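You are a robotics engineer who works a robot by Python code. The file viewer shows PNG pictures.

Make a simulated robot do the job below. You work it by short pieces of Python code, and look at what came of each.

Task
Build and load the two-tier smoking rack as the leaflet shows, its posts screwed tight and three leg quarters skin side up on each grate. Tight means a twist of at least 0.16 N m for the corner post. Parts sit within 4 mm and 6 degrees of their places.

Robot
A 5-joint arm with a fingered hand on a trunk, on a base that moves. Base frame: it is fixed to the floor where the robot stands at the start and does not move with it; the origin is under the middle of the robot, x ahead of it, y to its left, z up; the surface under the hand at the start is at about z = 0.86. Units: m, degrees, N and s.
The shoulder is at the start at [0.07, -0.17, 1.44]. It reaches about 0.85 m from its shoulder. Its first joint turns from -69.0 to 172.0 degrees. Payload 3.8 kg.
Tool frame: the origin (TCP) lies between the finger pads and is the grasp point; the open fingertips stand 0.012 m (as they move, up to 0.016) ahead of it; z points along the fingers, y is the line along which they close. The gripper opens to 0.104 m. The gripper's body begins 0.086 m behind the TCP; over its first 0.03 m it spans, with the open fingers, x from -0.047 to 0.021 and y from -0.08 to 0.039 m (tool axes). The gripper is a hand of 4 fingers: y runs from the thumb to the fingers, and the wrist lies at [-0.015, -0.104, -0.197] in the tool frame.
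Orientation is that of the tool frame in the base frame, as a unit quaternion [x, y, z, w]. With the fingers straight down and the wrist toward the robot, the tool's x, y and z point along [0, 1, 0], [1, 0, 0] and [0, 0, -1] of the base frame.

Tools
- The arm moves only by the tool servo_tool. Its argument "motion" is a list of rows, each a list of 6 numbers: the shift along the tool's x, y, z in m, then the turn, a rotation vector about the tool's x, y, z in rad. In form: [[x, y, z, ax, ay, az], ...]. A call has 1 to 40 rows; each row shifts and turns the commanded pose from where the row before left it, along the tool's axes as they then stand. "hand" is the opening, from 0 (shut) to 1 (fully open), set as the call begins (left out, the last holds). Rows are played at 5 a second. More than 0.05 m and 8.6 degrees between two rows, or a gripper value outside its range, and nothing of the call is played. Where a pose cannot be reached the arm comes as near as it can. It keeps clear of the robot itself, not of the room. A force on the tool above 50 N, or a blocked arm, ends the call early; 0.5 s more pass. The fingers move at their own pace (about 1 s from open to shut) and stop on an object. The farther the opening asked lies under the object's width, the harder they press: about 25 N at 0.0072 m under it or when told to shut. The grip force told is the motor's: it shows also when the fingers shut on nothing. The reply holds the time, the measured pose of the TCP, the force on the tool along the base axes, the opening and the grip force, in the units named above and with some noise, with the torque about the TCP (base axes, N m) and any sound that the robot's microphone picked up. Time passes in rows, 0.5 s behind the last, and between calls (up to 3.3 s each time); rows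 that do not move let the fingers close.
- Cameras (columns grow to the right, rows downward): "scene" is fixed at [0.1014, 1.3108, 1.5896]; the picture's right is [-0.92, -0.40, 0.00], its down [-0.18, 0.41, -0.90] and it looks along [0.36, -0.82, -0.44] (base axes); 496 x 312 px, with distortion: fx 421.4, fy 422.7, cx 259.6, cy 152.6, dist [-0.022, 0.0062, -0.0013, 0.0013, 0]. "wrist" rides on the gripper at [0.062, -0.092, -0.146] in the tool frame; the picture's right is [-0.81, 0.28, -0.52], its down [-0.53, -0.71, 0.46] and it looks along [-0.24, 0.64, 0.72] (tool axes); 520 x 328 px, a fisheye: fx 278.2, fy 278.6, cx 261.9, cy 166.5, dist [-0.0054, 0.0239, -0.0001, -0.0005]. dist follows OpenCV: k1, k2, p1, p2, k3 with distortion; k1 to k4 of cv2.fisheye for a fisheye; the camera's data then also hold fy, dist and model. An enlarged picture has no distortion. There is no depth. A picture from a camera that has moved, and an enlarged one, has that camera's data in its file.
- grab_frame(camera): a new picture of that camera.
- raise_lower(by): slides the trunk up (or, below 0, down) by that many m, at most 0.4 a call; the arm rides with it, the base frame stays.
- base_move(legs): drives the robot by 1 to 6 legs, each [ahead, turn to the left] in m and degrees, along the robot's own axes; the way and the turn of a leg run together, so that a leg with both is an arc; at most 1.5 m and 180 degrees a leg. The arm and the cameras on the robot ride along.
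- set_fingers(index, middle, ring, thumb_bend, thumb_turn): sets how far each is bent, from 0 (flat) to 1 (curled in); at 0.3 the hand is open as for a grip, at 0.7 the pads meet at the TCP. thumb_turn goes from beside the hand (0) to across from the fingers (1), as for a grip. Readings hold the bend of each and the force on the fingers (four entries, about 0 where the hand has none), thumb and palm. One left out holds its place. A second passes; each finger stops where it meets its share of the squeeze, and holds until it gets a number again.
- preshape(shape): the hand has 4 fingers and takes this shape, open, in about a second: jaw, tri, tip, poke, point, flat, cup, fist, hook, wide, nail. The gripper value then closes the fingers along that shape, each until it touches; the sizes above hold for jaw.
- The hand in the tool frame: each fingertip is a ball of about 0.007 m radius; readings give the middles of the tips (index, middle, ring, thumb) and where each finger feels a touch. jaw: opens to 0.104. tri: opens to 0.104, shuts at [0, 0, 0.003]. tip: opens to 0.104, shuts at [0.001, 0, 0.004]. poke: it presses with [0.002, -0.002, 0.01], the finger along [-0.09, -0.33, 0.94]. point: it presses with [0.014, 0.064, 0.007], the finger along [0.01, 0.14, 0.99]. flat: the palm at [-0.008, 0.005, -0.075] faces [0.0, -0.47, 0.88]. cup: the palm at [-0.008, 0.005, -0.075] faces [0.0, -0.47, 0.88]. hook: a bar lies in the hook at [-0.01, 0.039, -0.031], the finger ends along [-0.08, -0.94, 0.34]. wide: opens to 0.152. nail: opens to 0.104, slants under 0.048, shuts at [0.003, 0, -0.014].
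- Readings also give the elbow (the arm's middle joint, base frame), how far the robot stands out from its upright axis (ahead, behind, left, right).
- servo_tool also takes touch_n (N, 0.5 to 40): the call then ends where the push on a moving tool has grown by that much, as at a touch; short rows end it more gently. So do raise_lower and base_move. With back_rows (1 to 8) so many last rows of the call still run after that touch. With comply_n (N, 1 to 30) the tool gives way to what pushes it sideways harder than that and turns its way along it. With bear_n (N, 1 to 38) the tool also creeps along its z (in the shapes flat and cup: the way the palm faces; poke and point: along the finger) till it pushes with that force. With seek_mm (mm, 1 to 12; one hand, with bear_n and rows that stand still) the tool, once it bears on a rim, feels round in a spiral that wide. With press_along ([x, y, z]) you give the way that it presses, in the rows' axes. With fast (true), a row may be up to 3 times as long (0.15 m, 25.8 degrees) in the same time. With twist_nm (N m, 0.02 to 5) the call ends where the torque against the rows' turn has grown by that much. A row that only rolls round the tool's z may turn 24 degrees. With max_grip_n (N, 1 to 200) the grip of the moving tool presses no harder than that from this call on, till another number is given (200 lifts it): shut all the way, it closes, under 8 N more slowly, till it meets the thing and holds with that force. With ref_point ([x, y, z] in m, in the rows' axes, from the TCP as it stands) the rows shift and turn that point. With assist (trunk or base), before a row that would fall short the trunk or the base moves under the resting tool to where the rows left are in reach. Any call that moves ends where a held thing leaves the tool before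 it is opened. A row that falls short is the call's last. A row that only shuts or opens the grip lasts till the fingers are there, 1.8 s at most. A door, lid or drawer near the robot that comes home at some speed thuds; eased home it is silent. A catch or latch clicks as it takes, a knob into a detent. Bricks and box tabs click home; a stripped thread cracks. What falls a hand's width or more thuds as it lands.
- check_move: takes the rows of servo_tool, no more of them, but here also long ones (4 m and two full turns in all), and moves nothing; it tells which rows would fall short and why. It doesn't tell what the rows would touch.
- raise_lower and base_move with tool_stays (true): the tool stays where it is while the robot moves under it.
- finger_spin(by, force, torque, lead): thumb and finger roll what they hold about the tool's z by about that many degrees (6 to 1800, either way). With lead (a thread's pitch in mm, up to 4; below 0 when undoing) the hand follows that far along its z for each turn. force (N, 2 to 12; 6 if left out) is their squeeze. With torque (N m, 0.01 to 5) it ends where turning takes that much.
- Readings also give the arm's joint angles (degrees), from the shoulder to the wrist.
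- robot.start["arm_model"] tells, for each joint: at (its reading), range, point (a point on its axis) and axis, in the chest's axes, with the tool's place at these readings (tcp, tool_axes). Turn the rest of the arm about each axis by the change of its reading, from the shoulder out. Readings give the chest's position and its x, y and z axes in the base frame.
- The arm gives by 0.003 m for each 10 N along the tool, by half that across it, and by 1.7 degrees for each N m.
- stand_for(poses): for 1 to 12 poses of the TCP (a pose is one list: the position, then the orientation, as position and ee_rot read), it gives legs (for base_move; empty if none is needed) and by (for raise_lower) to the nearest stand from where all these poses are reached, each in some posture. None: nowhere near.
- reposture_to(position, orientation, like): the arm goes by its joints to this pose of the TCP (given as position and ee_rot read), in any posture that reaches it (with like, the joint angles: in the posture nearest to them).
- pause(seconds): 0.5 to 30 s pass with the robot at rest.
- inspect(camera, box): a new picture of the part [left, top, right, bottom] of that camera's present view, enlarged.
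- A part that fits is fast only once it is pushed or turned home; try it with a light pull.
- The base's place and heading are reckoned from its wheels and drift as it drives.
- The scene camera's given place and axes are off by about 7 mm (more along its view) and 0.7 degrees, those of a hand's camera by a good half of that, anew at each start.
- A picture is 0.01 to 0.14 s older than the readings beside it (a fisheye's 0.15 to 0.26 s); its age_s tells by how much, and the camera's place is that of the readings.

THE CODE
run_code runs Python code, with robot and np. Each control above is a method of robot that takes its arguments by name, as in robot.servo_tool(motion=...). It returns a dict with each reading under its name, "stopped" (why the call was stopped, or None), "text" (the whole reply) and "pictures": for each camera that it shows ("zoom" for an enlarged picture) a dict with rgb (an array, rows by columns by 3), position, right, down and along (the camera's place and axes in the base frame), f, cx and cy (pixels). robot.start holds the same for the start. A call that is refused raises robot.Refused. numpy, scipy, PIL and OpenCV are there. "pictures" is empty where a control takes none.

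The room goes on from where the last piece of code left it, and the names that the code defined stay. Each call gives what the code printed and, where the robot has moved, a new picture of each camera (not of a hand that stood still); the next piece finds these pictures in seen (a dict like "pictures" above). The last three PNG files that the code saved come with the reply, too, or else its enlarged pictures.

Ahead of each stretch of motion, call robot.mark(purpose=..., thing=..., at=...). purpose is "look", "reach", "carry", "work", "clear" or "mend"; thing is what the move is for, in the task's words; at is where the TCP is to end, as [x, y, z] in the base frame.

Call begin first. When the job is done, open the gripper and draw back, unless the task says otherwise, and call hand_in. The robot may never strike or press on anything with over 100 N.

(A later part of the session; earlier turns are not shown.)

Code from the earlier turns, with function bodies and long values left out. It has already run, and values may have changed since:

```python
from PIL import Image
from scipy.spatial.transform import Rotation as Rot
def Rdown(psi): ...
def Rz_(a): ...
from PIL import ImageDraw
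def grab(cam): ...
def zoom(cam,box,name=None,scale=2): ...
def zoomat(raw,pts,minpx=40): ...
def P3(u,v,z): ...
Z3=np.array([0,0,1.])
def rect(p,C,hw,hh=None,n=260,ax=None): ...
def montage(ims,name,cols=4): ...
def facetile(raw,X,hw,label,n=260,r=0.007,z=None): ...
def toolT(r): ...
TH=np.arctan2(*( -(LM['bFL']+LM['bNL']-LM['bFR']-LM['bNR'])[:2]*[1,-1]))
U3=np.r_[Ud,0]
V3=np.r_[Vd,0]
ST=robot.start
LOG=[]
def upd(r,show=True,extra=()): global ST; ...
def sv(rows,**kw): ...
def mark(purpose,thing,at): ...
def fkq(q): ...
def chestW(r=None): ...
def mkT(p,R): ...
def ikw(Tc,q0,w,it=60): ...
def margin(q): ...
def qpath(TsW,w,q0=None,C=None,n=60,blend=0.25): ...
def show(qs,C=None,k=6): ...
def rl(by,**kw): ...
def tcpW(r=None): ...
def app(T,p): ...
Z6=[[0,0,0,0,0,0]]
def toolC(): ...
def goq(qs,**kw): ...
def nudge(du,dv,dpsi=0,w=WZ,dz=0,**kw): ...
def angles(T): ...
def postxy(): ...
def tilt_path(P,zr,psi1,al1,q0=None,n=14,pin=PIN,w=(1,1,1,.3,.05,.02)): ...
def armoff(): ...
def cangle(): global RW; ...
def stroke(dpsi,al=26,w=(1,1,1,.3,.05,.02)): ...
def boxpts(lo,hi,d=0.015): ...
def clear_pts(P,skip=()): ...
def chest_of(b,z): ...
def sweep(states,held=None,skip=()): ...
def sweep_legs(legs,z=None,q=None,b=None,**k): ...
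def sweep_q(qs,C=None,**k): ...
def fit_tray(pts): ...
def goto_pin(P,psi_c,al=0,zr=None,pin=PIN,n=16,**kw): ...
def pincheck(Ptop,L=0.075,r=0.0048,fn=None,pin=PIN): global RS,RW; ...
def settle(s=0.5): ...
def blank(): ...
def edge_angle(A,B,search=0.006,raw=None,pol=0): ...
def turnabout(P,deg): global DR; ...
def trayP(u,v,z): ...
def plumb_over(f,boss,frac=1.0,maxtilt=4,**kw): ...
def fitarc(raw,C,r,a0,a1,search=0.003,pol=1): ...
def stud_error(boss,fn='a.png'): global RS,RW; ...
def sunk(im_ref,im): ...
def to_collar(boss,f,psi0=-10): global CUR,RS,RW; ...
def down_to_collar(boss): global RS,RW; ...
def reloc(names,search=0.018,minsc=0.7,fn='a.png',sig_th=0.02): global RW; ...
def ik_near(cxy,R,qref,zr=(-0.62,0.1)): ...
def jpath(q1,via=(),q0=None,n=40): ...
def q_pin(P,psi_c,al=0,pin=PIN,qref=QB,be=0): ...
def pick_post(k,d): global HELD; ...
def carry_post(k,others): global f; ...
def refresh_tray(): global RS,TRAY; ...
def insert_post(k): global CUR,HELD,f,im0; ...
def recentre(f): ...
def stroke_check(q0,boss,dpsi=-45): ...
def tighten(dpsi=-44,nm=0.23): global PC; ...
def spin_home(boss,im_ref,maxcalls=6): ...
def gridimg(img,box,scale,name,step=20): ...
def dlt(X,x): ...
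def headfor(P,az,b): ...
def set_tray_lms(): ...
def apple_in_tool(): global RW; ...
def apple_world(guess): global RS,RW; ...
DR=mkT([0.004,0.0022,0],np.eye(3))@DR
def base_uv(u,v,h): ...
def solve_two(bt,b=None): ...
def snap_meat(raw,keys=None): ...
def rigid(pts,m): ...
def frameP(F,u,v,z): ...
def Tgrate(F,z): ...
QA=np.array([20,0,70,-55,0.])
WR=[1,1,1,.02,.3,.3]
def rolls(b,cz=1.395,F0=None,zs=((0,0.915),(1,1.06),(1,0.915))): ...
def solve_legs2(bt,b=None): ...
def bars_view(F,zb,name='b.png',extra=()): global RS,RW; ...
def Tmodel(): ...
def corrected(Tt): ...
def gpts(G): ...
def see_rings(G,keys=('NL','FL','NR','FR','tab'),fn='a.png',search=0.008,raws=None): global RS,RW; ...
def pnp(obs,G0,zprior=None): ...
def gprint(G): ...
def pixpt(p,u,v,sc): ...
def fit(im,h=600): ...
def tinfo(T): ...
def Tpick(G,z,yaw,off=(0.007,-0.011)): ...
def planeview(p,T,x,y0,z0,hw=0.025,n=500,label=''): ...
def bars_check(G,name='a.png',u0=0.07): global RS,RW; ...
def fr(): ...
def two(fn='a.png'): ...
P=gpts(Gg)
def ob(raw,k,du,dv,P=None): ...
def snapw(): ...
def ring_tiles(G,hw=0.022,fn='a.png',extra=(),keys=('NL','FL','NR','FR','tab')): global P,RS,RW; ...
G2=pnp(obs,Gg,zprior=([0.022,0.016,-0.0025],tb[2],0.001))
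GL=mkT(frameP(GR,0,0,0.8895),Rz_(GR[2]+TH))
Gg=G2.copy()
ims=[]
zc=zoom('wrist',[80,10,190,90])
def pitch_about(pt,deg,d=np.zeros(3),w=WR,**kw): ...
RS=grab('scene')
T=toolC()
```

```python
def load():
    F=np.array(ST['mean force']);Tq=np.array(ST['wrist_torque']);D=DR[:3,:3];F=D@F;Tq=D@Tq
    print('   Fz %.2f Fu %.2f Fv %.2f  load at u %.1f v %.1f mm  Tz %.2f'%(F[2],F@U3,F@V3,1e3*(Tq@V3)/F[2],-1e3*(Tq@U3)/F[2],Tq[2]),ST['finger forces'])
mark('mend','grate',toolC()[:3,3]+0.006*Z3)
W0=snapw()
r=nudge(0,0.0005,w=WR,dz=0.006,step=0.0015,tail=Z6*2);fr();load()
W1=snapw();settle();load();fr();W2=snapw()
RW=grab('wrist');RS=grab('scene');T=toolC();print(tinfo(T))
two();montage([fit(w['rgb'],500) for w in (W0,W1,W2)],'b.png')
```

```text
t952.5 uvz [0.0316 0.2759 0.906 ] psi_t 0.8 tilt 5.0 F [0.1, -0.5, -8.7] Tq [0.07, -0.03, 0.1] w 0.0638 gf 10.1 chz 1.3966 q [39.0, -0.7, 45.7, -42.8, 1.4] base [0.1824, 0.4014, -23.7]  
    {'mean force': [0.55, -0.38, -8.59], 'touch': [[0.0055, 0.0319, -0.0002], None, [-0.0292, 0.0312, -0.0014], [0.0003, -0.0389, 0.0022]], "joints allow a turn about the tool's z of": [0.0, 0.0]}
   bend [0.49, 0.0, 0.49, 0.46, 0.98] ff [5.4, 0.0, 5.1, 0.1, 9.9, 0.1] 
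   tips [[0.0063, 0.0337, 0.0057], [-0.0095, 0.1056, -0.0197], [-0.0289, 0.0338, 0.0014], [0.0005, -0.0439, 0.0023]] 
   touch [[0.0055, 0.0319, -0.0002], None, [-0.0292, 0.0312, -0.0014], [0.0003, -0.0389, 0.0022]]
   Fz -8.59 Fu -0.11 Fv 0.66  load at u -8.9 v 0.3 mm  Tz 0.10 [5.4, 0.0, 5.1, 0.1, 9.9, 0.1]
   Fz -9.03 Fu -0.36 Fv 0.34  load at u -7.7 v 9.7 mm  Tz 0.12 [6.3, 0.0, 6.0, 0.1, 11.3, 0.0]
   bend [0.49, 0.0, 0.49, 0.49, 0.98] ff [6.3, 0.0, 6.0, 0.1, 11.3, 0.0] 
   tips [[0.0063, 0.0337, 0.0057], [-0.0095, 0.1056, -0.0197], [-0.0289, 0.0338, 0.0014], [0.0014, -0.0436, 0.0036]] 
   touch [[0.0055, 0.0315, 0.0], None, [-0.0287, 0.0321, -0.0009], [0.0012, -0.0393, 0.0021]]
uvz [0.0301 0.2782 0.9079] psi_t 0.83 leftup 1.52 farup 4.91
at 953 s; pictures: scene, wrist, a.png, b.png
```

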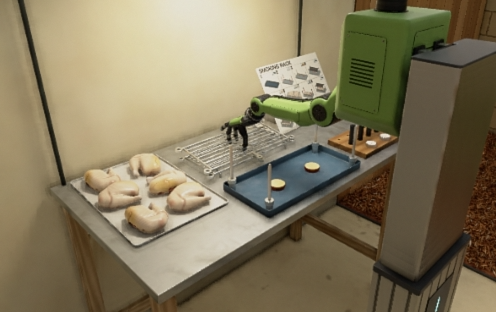

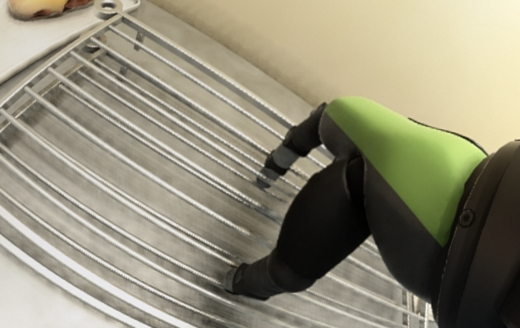

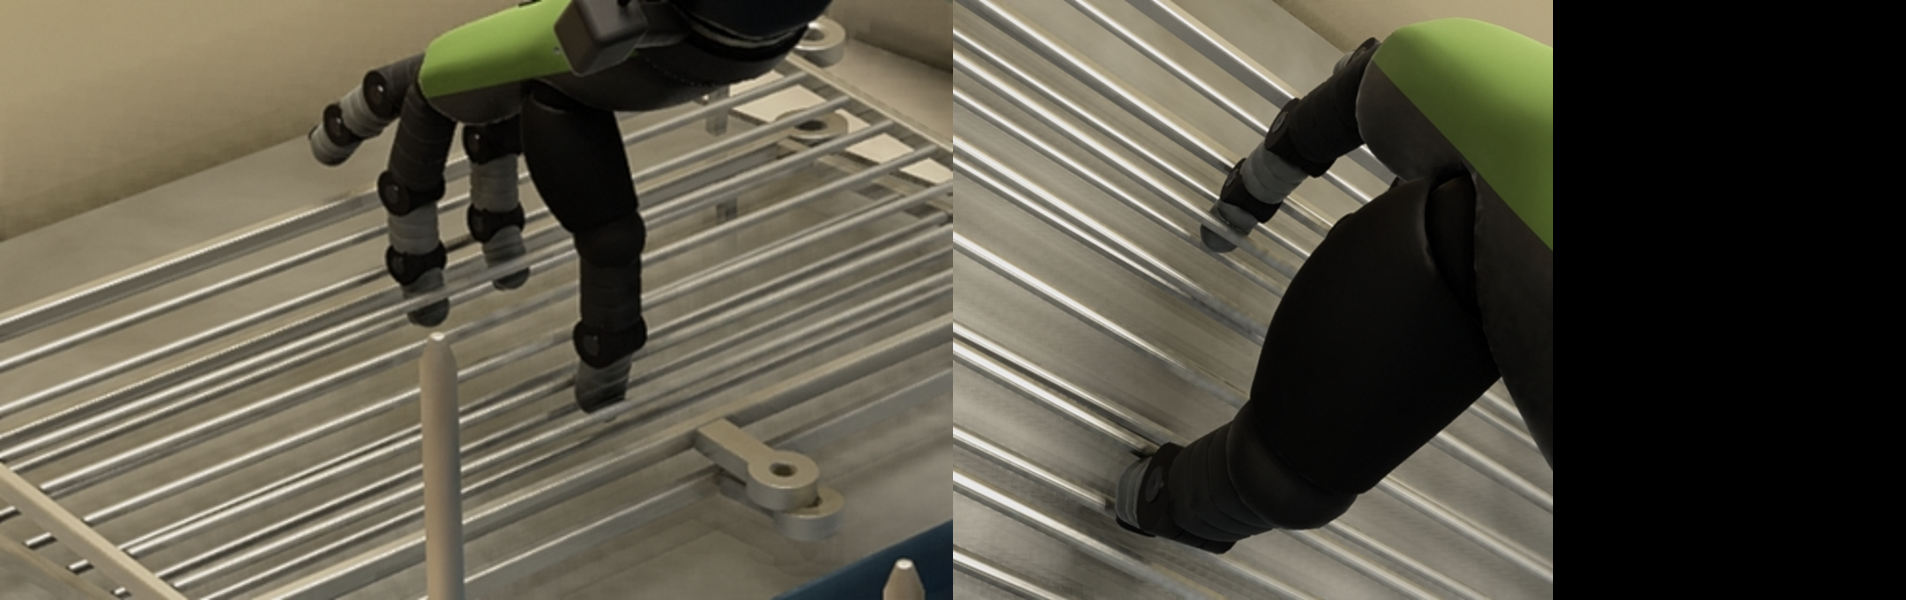

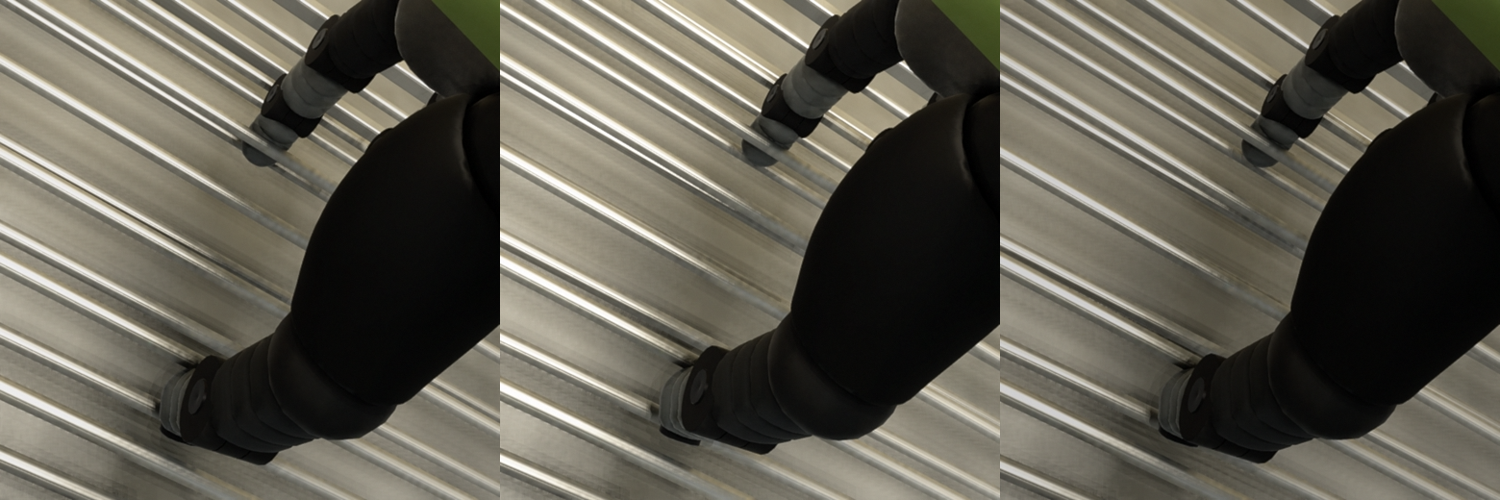

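```python
r=upd(robot.set_fingers(index=0.9,ring=0.9,thumb_bend=0.7));fr();load()
for i in range(2):
    settle();load();print('   ',ST['bend'],ST['fingertips'][3],ST.get('touch'))
RW=grab('wrist');RS=grab('scene');T=toolC();print(tinfo(T));two()
```

```text
t953.9 uvz [0.033  0.2776 0.9077] psi_t 0.9 tilt 4.9 F [0.5, -1.7, -6.7] Tq [0.2, 0.19, 0.22] w 0.0634 gf 14.8 chz 1.3967 q [39.2, -0.8, 45.6, -43.2, 1.3] base [0.1824, 0.4014, -23.7]  
    {'mean force': [0.64, -0.87, -7.54], 'touch': [[0.0072, 0.0309, 0.0017], None, [-0.0279, 0.0313, -0.0005], [0.0018, -0.0383, 0.0014]]}
   bend [0.48, 0.0, 0.49, 0.44, 0.97] ff [7.9, 0.0, 9.0, 0.1, 14.3, 0.0] 
   tips [[0.006, 0.034, 0.0065], [-0.0095, 0.1056, -0.0197], [-0.0289, 0.0338, 0.0014], [0.0016, -0.0429, 0.0041]] 
   touch [[0.0072, 0.0309, 0.0017], None, [-0.0279, 0.0313, -0.0005], [0.0018, -0.0383, 0.0014]]
   Fz -7.54 Fu -0.52 Fv 0.95  load at u -13.3 v 34.1 mm  Tz 0.22 [7.9, 0.0, 9.0, 0.1, 14.3, 0.0]
   Fz -7.54 Fu -0.86 Fv 1.39  load at u -12.1 v 33.5 mm  Tz 0.23 [7.9, 0.0, 8.9, 0.1, 14.3, 0.1]
    [0.48, 0.0, 0.49, 0.44, 0.97] [0.0016, -0.0429, 0.0041] [[0.0068, 0.0312, 0.0014], None, [-0.0277, 0.0312, -0.0003], [0.0017, -0.0384, 0.0009]]
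   Fz -7.06 Fu -0.93 Fv 1.03  load at u -12.2 v 30.7 mm  Tz 0.21 [8.1, 0.0, 9.0, 0.1, 14.3, 0.1]
    [0.48, 0.0, 0.49, 0.44, 0.97] [0.0016, -0.0429, 0.0041] [[0.0065, 0.0309, 0.0009], None, [-0.0278, 0.0312, -0.0003], [0.0021, -0.0387, 0.0014]]
uvz [0.0321 0.2764 0.9086] psi_t 1.09 leftup 1.51 farup 4.62
at 955 s; pictures: scene, wrist, a.png
```

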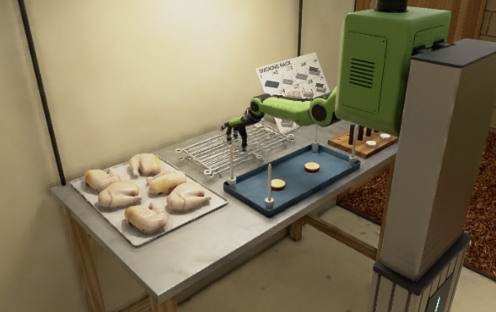

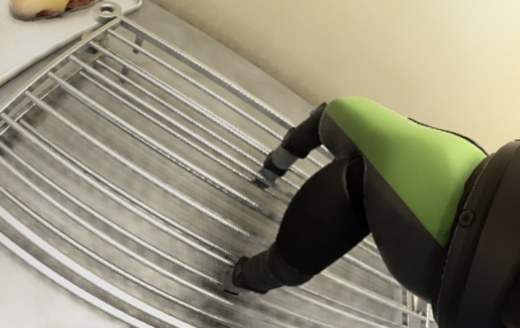

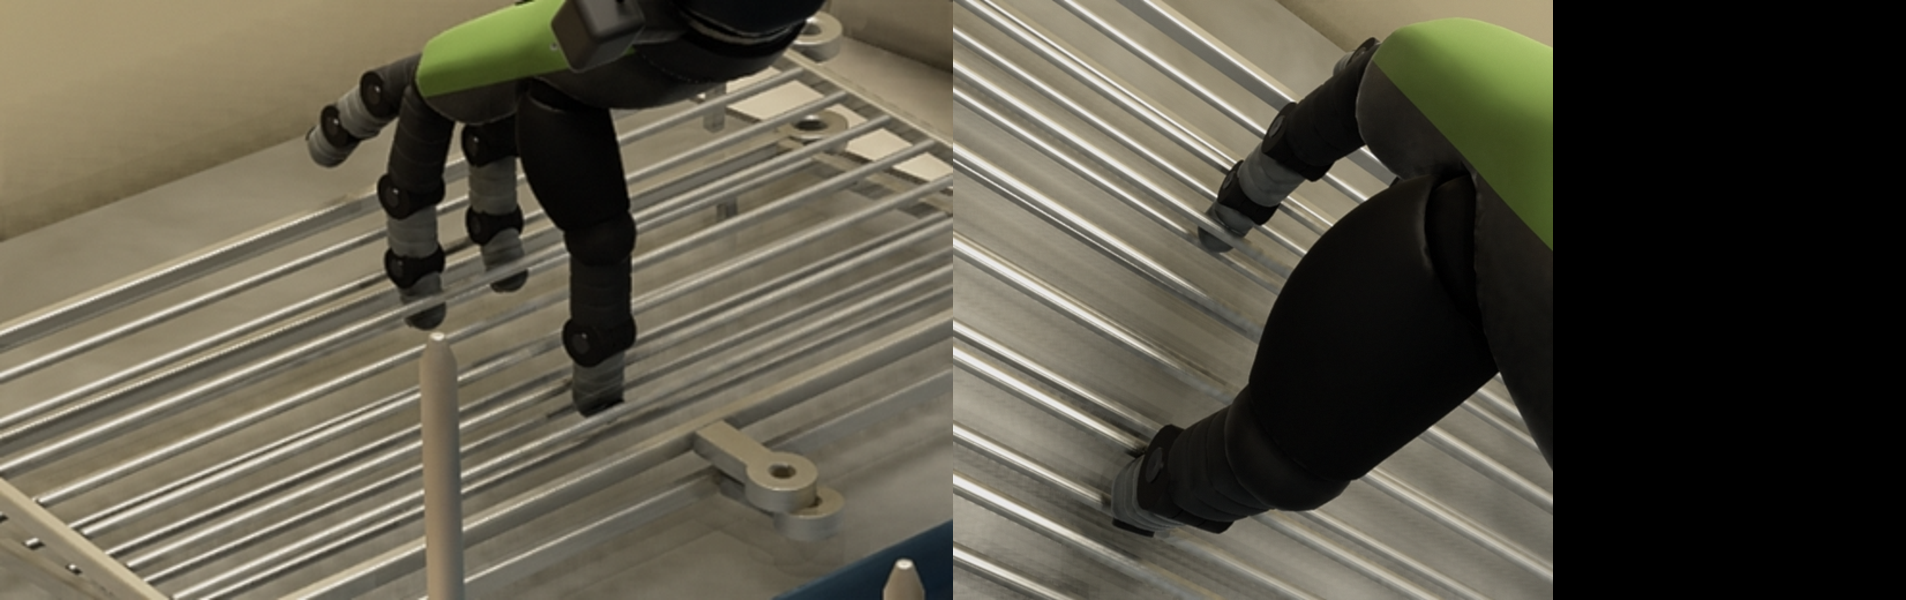

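```python
r=upd(robot.set_fingers(index=0.9,ring=0.9,thumb_bend=0.77));fr();load()
for i in range(2):
    settle();load();print('   ',ST['bend'],ST['fingertips'][3],ST.get('touch'))
RW=grab('wrist');RS=grab('scene');T=toolC();print(tinfo(T));two()
```

```text
t955.8 uvz [0.0334 0.2779 0.9075] psi_t 1.1 tilt 4.9 F [2.2, -1.9, -7.5] Tq [0.12, 0.11, 0.26] w 0.0634 gf 15.0 chz 1.3967 q [39.2, -0.8, 45.7, -43.0, 1.3] base [0.1824, 0.4014, -23.7]  
    {'mean force': [1.51, -0.66, -7.53], 'touch': [[0.0075, 0.0294, 0.0015], None, [-0.0276, 0.0289, -0.0005], [0.0021, -0.0406, 0.0]]}
   bend [0.5, 0.0, 0.5, 0.48, 0.97] ff [7.6, 0.0, 8.8, 0.0, 13.4, 0.0] 
   tips [[0.0072, 0.0319, 0.0051], [-0.0095, 0.1056, -0.0197], [-0.0278, 0.0321, 0.0018], [0.0011, -0.0455, 0.0036]] 
   touch [[0.0075, 0.0294, 0.0015], None, [-0.0276, 0.0289, -0.0005], [0.0021, -0.0406, 0.0]]
   Fz -7.53 Fu 0.04 Fv 1.65  load at u -8.2 v 20.0 mm  Tz 0.26 [7.6, 0.0, 8.8, 0.0, 13.4, 0.0]
   Fz -7.16 Fu 0.18 Fv 2.04  load at u -8.7 v 24.1 mm  Tz 0.23 [7.7, 0.0, 8.8, 0.0, 13.2, 0.0]
    [0.5, 0.0, 0.5, 0.48, 0.97] [0.0011, -0.0455, 0.0036] [[0.0077, 0.0293, 0.0006], None, [-0.0278, 0.0293, 0.0002], [0.0023, -0.0419, 0.0006]]
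   Fz -7.16 Fu 0.18 Fv 1.89  load at u -7.5 v 23.6 mm  Tz 0.25 [7.7, 0.0, 8.7, 0.0, 13.3, 0.0]
    [0.5, 0.0, 0.5, 0.48, 0.97] [0.0011, -0.0455, 0.0036] [[0.0077, 0.0284, 0.0001], None, [-0.028, 0.0292, -0.0008], [0.0018, -0.0413, 0.0003]]
uvz [0.0324 0.2766 0.9084] psi_t 1.14 leftup 1.47 farup 4.71
at 957 s; pictures: scene, wrist, a.png
```

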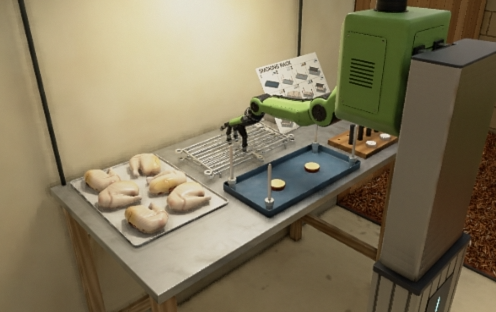

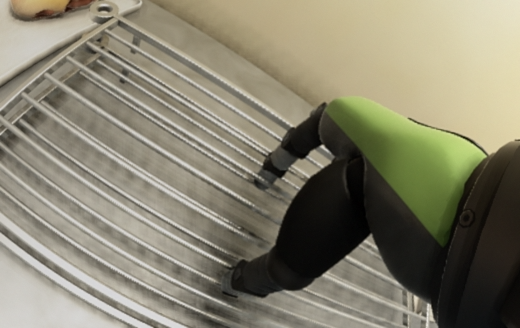

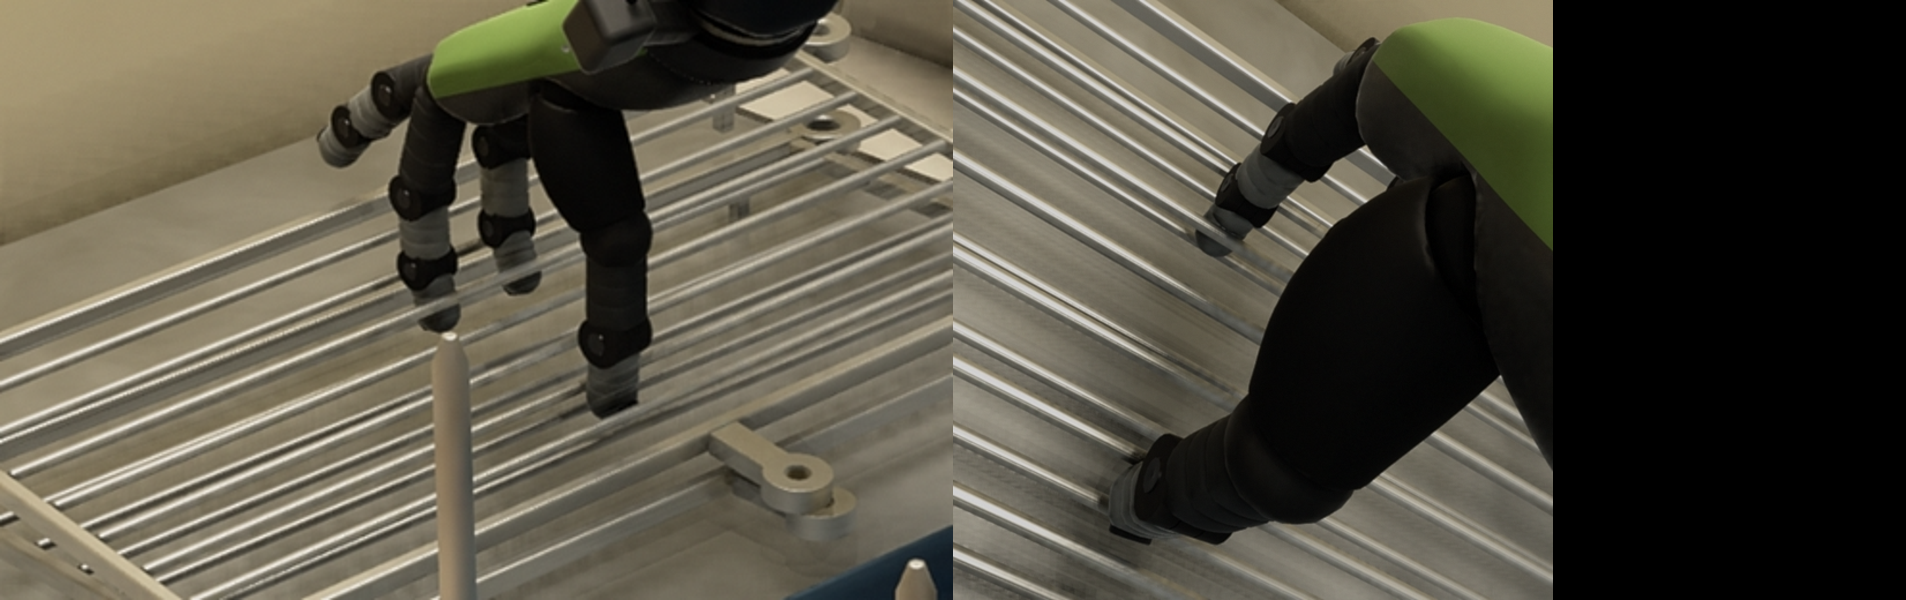

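```python
r=upd(robot.set_fingers(index=0.52,ring=0.52,thumb_bend=0.77));fr();load()
for i in range(1):
    settle();load();print('   ',ST['bend'],ST['fingertips'][3],ST.get('touch'))
RW=grab('wrist');RS=grab('scene');T=toolC();print(tinfo(T));two()
```

```text
t958.7 uvz [0.0301 0.2756 0.907 ] psi_t 0.9 tilt 5.3 F [0.0, -0.6, -0.9] Tq [0.02, -0.01, -0.01] w 0.0392 gf 0.1 chz 1.3963 q [39.1, -0.7, 45.2, -42.2, 1.4] base [0.1824, 0.4014, -23.7]  
    {'mean force': [0.15, -0.05, -1.66]}
   bend [0.49, 0.0, 0.51, 0.48, 0.98] ff [0.0, 0.0, 0.0, 0.1, 0.1, 0.0] 
   tips [[0.0047, 0.035, 0.0039], [-0.0095, 0.1056, -0.0197], [-0.0254, 0.0329, -0.0009], [0.0039, -0.0202, 0.0024]] 
   touch None
   Fz -1.66 Fu 0.02 Fv 0.16  load at u -13.5 v -0.3 mm  Tz -0.01 [0.0, 0.0, 0.0, 0.1, 0.1, 0.0]
   Fz 0.09 Fu 0.38 Fv -0.16  load at u 201.2 v -94.3 mm  Tz -0.04 [0.0, 0.0, 0.0, 0.0, 0.0, 0.0]
    [0.49, 0.0, 0.51, 0.48, 0.98] [0.0039, -0.0202, 0.0024] None
uvz [0.0311 0.2758 0.9073] psi_t 0.84 leftup 1.57 farup 5.14
at 959 s; pictures: scene, wrist, a.png
```

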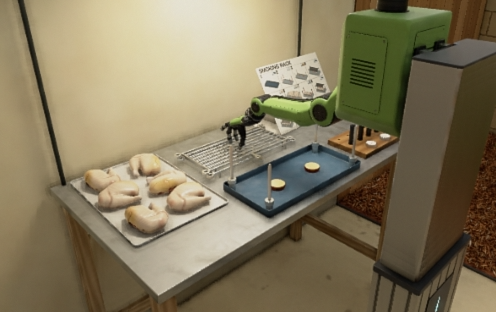

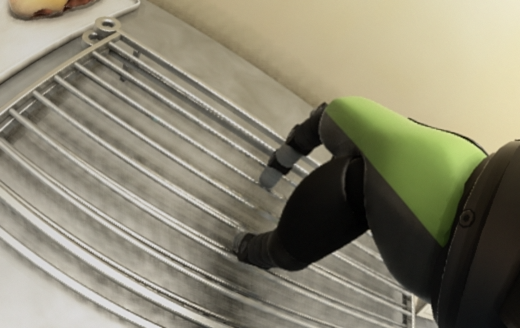

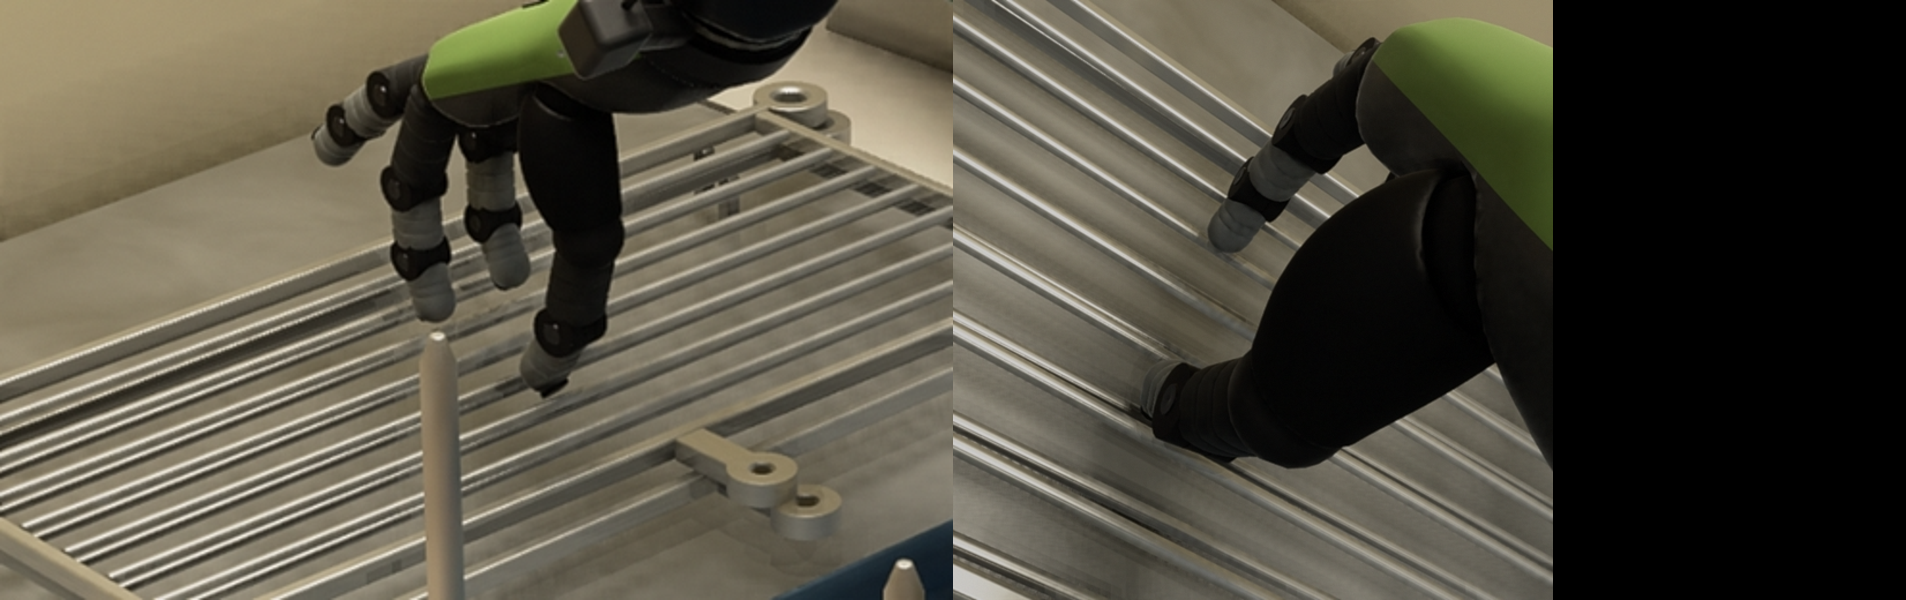

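```python
Gg=mkT(P3(0.024,0.291,0.8975),Rz_(np.radians(0.5)+TH))
ring_tiles(Gg,fn='a.png');PU=dict(P);RSu,RWu=RS,RW
ring_tiles(GL,fn='c.png');PL=dict(P)
za=zoomat(RS,np.array([P['NL']+0.03*U3-0.03*Z3,P['FL']+0.03*U3,P['NL']-0.06*U3-0.04*Z3]))
zb=zoomat(RS,np.array([P['NR']-0.02*U3-0.03*Z3,P['FR']+0.03*U3+0.01*Z3,P['NR']+0.06*U3-0.06*Z3]))
montage([fit(za['rgb'],500),fit(zb['rgb'],500)],'b.png',cols=2)
```

```text
at 959 s; pictures: a.png, c.png, b.png
```

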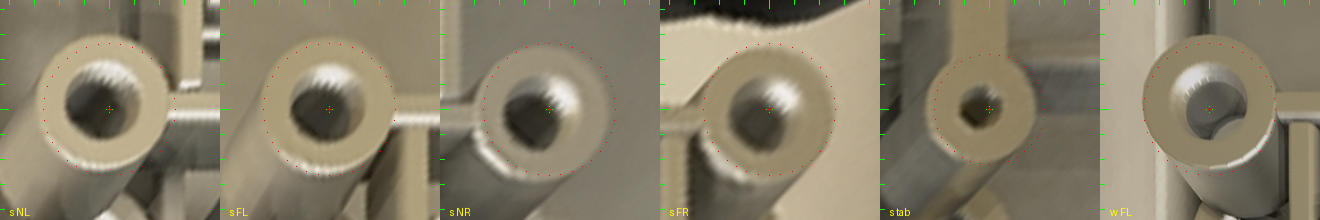

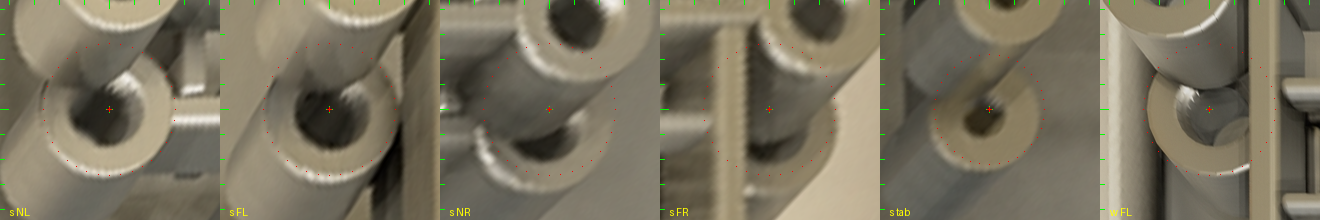

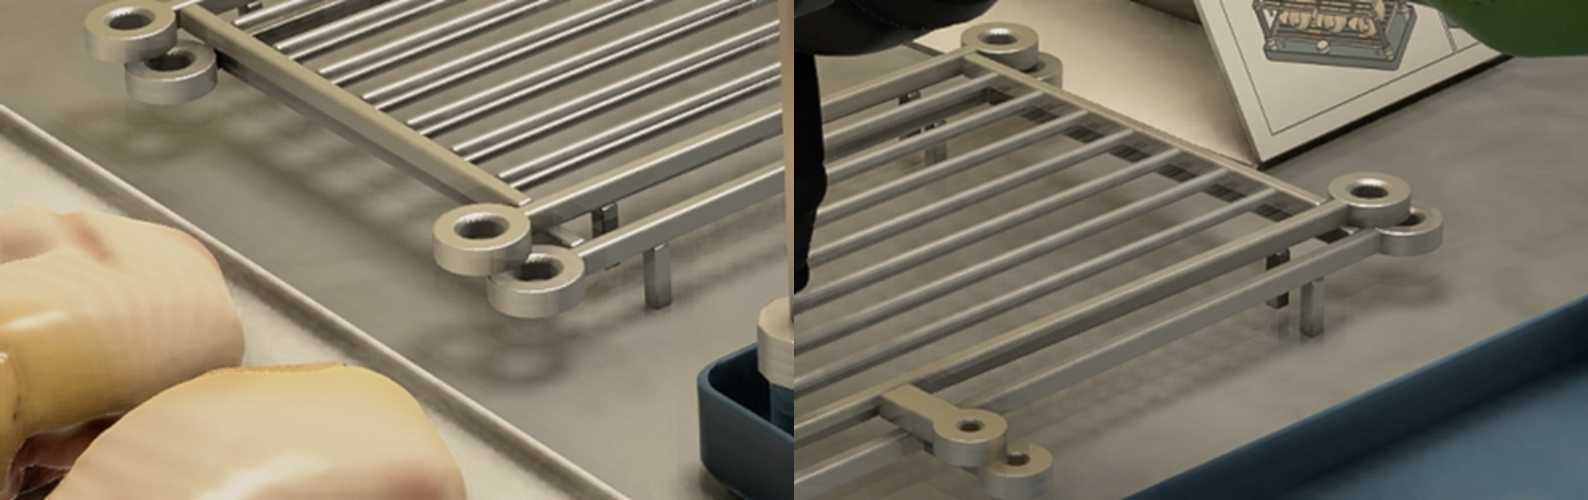

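```python
GU_=np.array([0.0250,0.2914,np.radians(0.23)]);GL_=np.array([0.0221,0.278,np.radians(1.43)])
def Tpose(u,v,z,yaw,pitch=0,roll=0):
    R=Rdown(yaw+np.degrees(TH));R=Rot.from_rotvec(-np.radians(pitch)*R[:,0]).as_matrix()@R;R=Rot.from_rotvec(np.radians(roll)*R[:,1]).as_matrix()@R
    return mkT(P3(u,v,z),R)
C=chestW();Ci=np.linalg.inv(C)
for p_ in(-8,-5,0,5):
  for z in(0.925,0.895):
    q,e=ikw(Ci@Tpose(0.0245,0.2914,z,1.4,p_),QA,WR);print(p_,tinfo(C@fkq(q)),q.round(1),'margin %.1f'%margin(q))
# what the log says of the tip shape and of torque about the pinch axis
k=0
for r in LOG:
    if r.get('shape')=='tip' and r['grasp_force']>7 and r.get('touch'):
        T=toolT(r);Tq=T[:3,:3].T@np.array(r['wrist_torque']);F=T[:3,:3].T@np.array(r.get('mean force',r['force']))
        t=[x for x in r['touch'] if x]
        if len(t)<2: continue
        c=np.mean(t,0);Tc=Tq-np.cross(c,F)
        if abs(Tc[1])>0.05 and k<25: k+=1;print(r['clock'],'gf',r['grasp_force'],'w',r['width'],'Tq tool',Tc.round(2),'F',F.round(1))
print([r['fingertips'] for r in LOG if r.get('shape')=='tip'][:6:2])
blank()
```

```text
-8 uvz [0.0242 0.2836 0.9285] psi_t 1.43 leftup 0.23 farup -8.00 [ 56.9  -0.2  19.  -47.    0.3] margin 17.0
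-8 uvz [0.0239 0.2723 0.9045] psi_t 1.43 leftup 0.23 farup -7.99 [ 54.8  -0.2  18.4 -44.2   0.3] margin 16.4
-5 uvz [0.0245 0.2914 0.925 ] psi_t 1.42 leftup 0.25 farup -5.00 [ 56.8  -0.2  17.6 -42.4   0.3] margin 15.6
-5 uvz [0.0241 0.2793 0.9012] psi_t 1.42 leftup 0.25 farup -5.00 [ 54.   -0.2  18.4 -40.4   0.3] margin 16.4
0 uvz [0.0245 0.2914 0.925 ] psi_t 1.40 leftup 0.30 farup -0.00 [ 47.7  -0.2  34.7 -45.3   0.3] margin 22.8
0 uvz [0.0244 0.2897 0.896 ] psi_t 1.40 leftup 0.28 farup -0.00 [ 59.3  -0.2   3.7 -26.    0.3] margin 1.7
5 uvz [0.0245 0.2914 0.925 ] psi_t 1.37 leftup 0.34 farup 5.00 [ 42.5  -0.2  42.7 -43.1   0.3] margin 22.8
5 uvz [0.0245 0.2914 0.895 ] psi_t 1.37 leftup 0.33 farup 5.00 [ 45.6  -0.2  30.4 -34.    0.3] margin 22.8
201.2 gf 10.2 w 0.0033 Tq tool [-0.02 -0.05  0.01] F [ 0.2 -0.7 -0. ]
213.5 gf 21.9 w 0.0201 Tq tool [ 0.01 -0.05 -0.02] F [0.8 0.3 0.8]
373.9 gf 21.7 w 0.0179 Tq tool [ 0.11 -0.05 -0.1 ] F [ 0.2 -1.7  1.3]
374.9 gf 21.8 w 0.0179 Tq tool [ 0.09 -0.07 -0.14] F [ 0.8 -2.6  0.2]
562.8 gf 21.9 w 0.0173 Tq tool [ 0.1  -0.05 -0.26] F [1.7 1.7 0.6]
791.8 gf 21.9 w 0.0191 Tq tool [ 0.14 -0.06 -0.23] F [ -7.5  -6.3 -13.3]
[[[0.0002, 0.0585, 0.0025], [-0.0093, -0.0026, -0.0436], [-0.0248, -0.0072, -0.0518], [0.0001, -0.0592, 0.0025]], [[0.0017, 0.004, 0.004], [-0.0093, -0.0039, -0.0544], [-0.0249, -0.0056, -0.0628], [-0.0009, -0.0142, 0.0037]], [[0.0017, 0.004, 0.004], [-0.0088, -0.002, -0.0587], [-0.0253, -0.0048, -0.0656], [0.001, -0.0145, 0.0034]]]
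at 959 s; pictures: z.png
```

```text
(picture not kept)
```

```python
Tt=Tpose(0.0240,0.2914,0.972,1.3,-5)
mark('mend','grate',Tt[:3,3]-0.075*Z3)
M=Tmodel();T1=M.copy();T1[2,3]+=0.025
qs=qpath([T1,Tt],WR,n=20);show(qs,k=3)
r=goq(qs,step=0.015,ang=3)
r=upd(robot.preshape(shape='tip'))
r=sv(Z6*3,hand=0.45,max_grip_n=25);fr()
r=rl(-0.052)
settle();RW=grab('wrist');RS=grab('scene');T=toolC();print(tinfo(T));fr()
ims=[]
for x,y in((0.001,0.03),(0,-0.03)):
    zz=zoomat(RS,np.array([app(T,[x,y+a,-0.012+b]) for a in(-.03,.03) for b in(-.03,.03)]),minpx=30)
    zz['rgb']=(255*(np.asarray(zz['rgb'])/255.)**0.6).astype(np.uint8);ims.append(planeview(zz,T,x,y,-0.012,0.03))
montage(ims,'b.png');two()
```

```text
uvz [0.032  0.2768 0.9071] psi_t 1 tilt 5 [ 39.  -1.  45. -42.   1.]
  uvz [0.0305 0.2795 0.9392] psi_t 1 tilt 3 [ 40.  -1.  51. -51.   1.]
  uvz [0.024  0.2914 0.972 ] psi_t 1 tilt 5 [ 51.  -0.  40. -59.   0.]
t961.2 uvz [0.0238 0.2927 0.9719] psi_t 1.4 tilt 5.2 F [0.0, -0.1, 0.2] Tq [0.01, -0.01, -0.01] w 0.0392 gf 0.0 chz 1.3963 q [51.4, -0.1, 38.5, -58.1, 0.4] base [0.1824, 0.4014, -23.7]  
    {"joints allow a turn about the tool's z of": [0.0, 0.0]}
t962.1 uvz [0.0236 0.2926 0.9719] psi_t 1.3 tilt 5.1 F [0.4, 0.2, 0.6] Tq [0.01, -0.04, -0.02] w 0.093 gf 0.1 chz 1.3963 q [51.3, -0.1, 38.7, -58.1, 0.4] base [0.1824, 0.4014, -23.7]  
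t964.2 uvz [0.0237 0.2927 0.9718] psi_t 1.3 tilt 5.1 F [-0.1, 0.1, 1.0] Tq [0.0, -0.01, 0.01] w 0.0448 gf 0.0 chz 1.3963 q [51.4, -0.1, 38.6, -58.1, 0.4] base [0.1824, 0.4014, -23.7]  
    {'mean force': [-0.1, -0.17, 0.2], "joints allow a turn about the tool's z of": [0.0, 0.0]}
   bend [0.52, 0.93, 0.95, 0.54, 1.0] ff [0.1, 0.0, 0.1, 0.0, 0.1, 0.0] 
   tips [[0.0005, 0.0298, 0.0043], [-0.0094, -0.0039, -0.0472], [-0.0252, -0.0066, -0.0552], [-0.0003, -0.0314, 0.0026]] 
   touch None
t965.4 uvz [0.0237 0.2924 0.9207] psi_t 1.3 tilt 5.1 F [0.0, -0.7, -0.4] Tq [-0.03, 0.0, 0.0] w 0.0455 gf 0.1 chz 1.3429 q [51.3, -0.1, 38.9, -58.3, 0.4] base [0.1824, 0.4014, -23.7]  
uvz [0.0225 0.2926 0.9195] psi_t 1.45 leftup 0.21 farup -5.14
   bend [0.52, 0.93, 0.95, 0.54, 1.0] ff [0.0, 0.0, 0.0, 0.1, 0.0, 0.0] 
   tips [[0.0005, 0.0298, 0.0043], [-0.0094, -0.0039, -0.0472], [-0.0252, -0.0066, -0.0552], [-0.0003, -0.0314, 0.0026]] 
   touch None
at 966 s; pictures: scene, wrist, b.png, a.png
```

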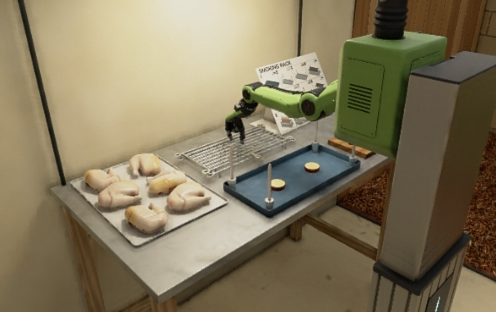

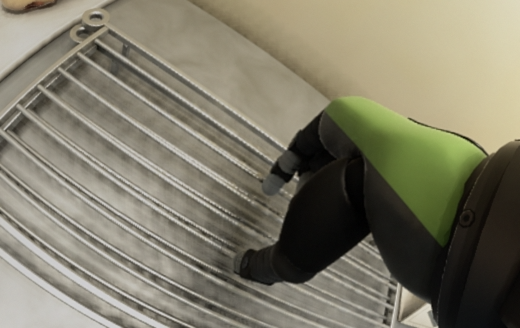

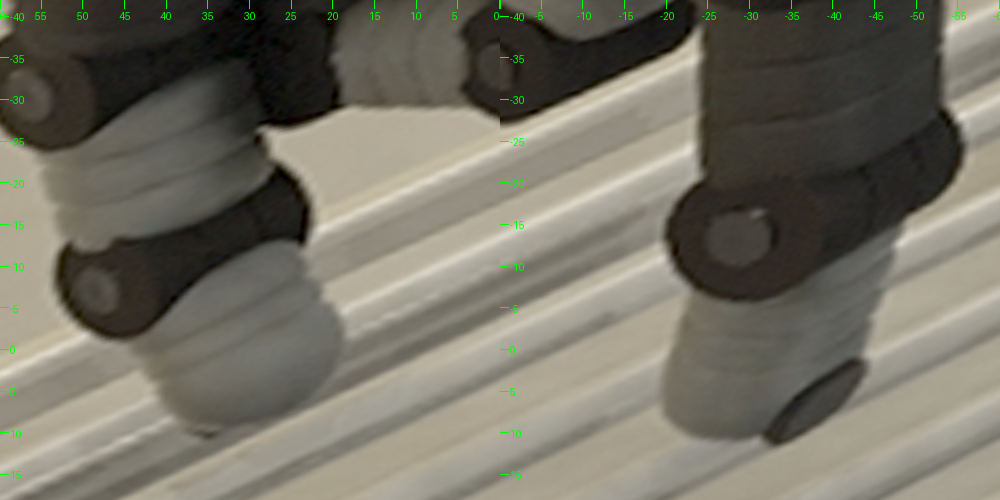

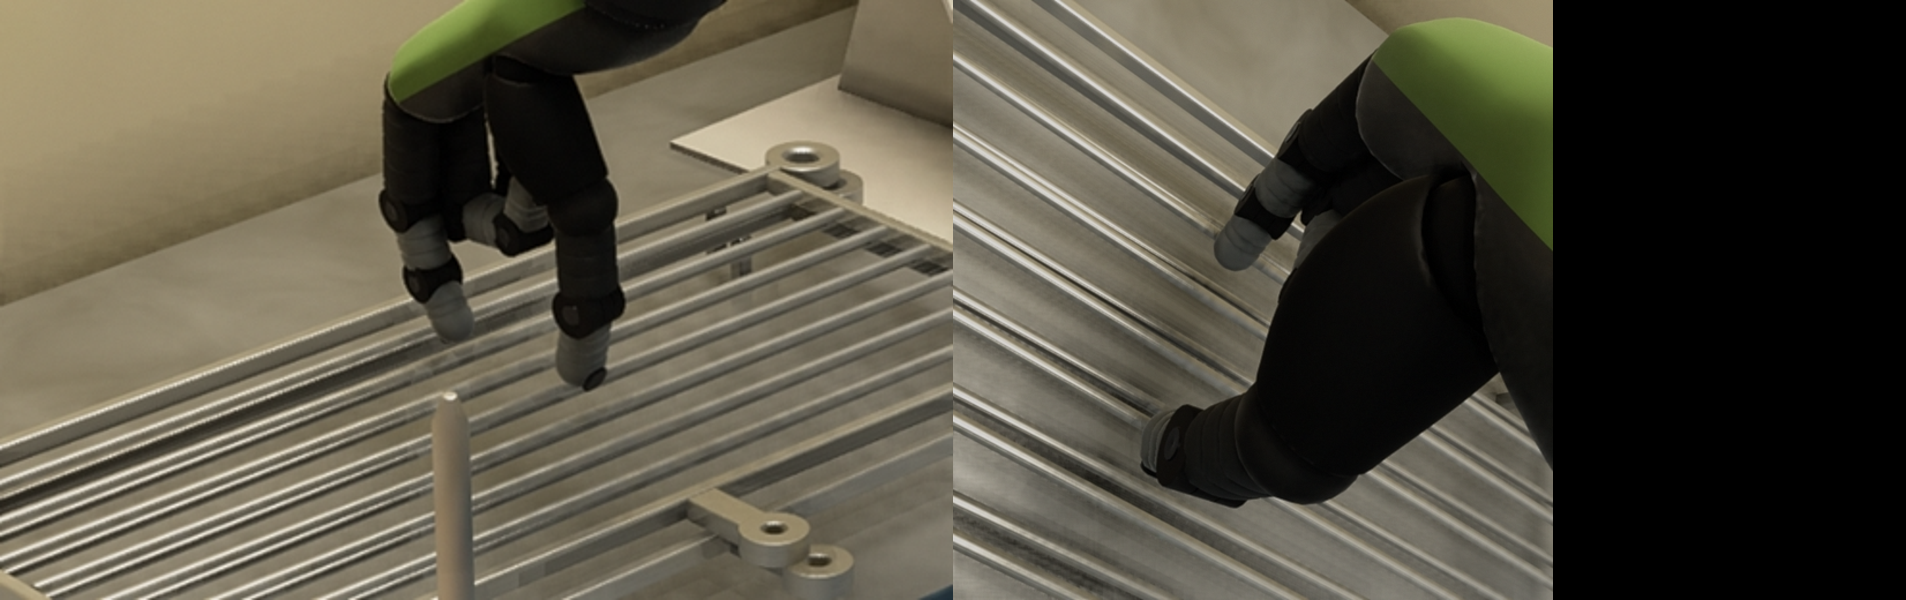

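```python
GU=mkT(frameP(GU_,0,0,0.8975),Rz_(GU_[2]+TH))
def bars_check(G,name='a.png',u0=0.07):
    global RW,RS
    RW=grab('wrist');zg=zoom('wrist',[100,60,330,328]);T=toolC()
    im=Image.fromarray(rect(zg,app(G,[0,u0,-0.004]),0.06,0.10,n=480,ax=(-G[:3,1],-G[:3,0])));d=ImageDraw.Draw(im)
    for k in range(-4,5):
        for x in(0,150,300): d.line([x,399.5+k*88,x+25,399.5+k*88],fill=(255,0,0),width=2)
    Gi=np.linalg.inv(G)
    print('tips in grate frame (v,u,z) mm',[np.round(1e3*app(Gi,app(T,ST['fingertips'][i])),1) for i in(0,3)])
    if name: im.save(name)
    return im
im=bars_check(GU)
```

```text
tips in grate frame (v,u,z) mm [array([30.4, -1.4, 15. ]), array([-30.3,  -3.5,  22.2])]
at 966 s; pictures: a.png
```

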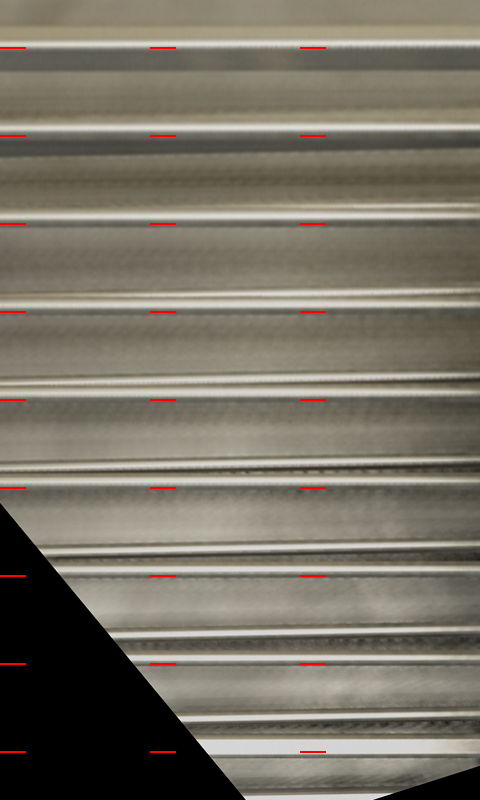

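```python
def rel(): 
    F=DR[:3,:3]@np.array(ST.get('mean force',ST['force']));print('   Fu %.1f Fv %.1f Fz %.1f'%(F@U3,F@V3,F[2]),ST['finger forces'],ST.get('touch'),[ST['fingertips'][i] for i in(0,3)])
mark('mend','grate',P3(0.0245,0.282,0.895))
r=nudge(0.0015,0.0005,w=WR,dz=-0.021,step=0.004,touch_n=1.5);rel()
settle();rel();print(tinfo(tcpW()))
RW=grab('wrist');RS=grab('scene');two()
```

```text
t968.0 uvz [0.0241 0.293  0.9013] psi_t 1.4 tilt 5.0 F [0.4, 0.1, 0.5] Tq [-0.07, -0.04, 0.01] w 0.0453 gf 0.1 chz 1.3429 q [52.8, -0.2, 32.0, -52.9, 0.4] base [0.1824, 0.4014, -23.7] STOP: stopped in row 7: the force on the tool changed by as much as was asked; the commanded pose now lies on the row's line, as far along as the tool got
    {'touch': [[-0.0024, 0.0322, 0.0111], None, None, None], "joints allow a turn about the tool's z of": [0.0, 0.0], 'stopped in row 7': "the force on the tool changed by as much as was asked; the commanded pose now lies on the row's line, as far along as the tool got"}
   Fu 0.3 Fv 0.3 Fz 0.5 [0.6, 0.1, 0.0, 0.0, 0.0, 0.0] [[-0.0024, 0.0322, 0.0111], None, None, None] [[0.0005, 0.0298, 0.0043], [-0.0003, -0.0314, 0.0026]]
   Fu -0.0 Fv -0.0 Fz 1.1 [1.2, 0.0, 0.0, 0.1, 0.0, 0.0] [[0.0, 0.0303, 0.0118], None, None, None] [[0.0, 0.0305, 0.0056], [-0.0003, -0.0314, 0.0026]]
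uvz [0.0249 0.2938 0.9021] psi_t 1.42 leftup 0.27 farup -5.03
at 968 s; pictures: scene, wrist, a.png
```

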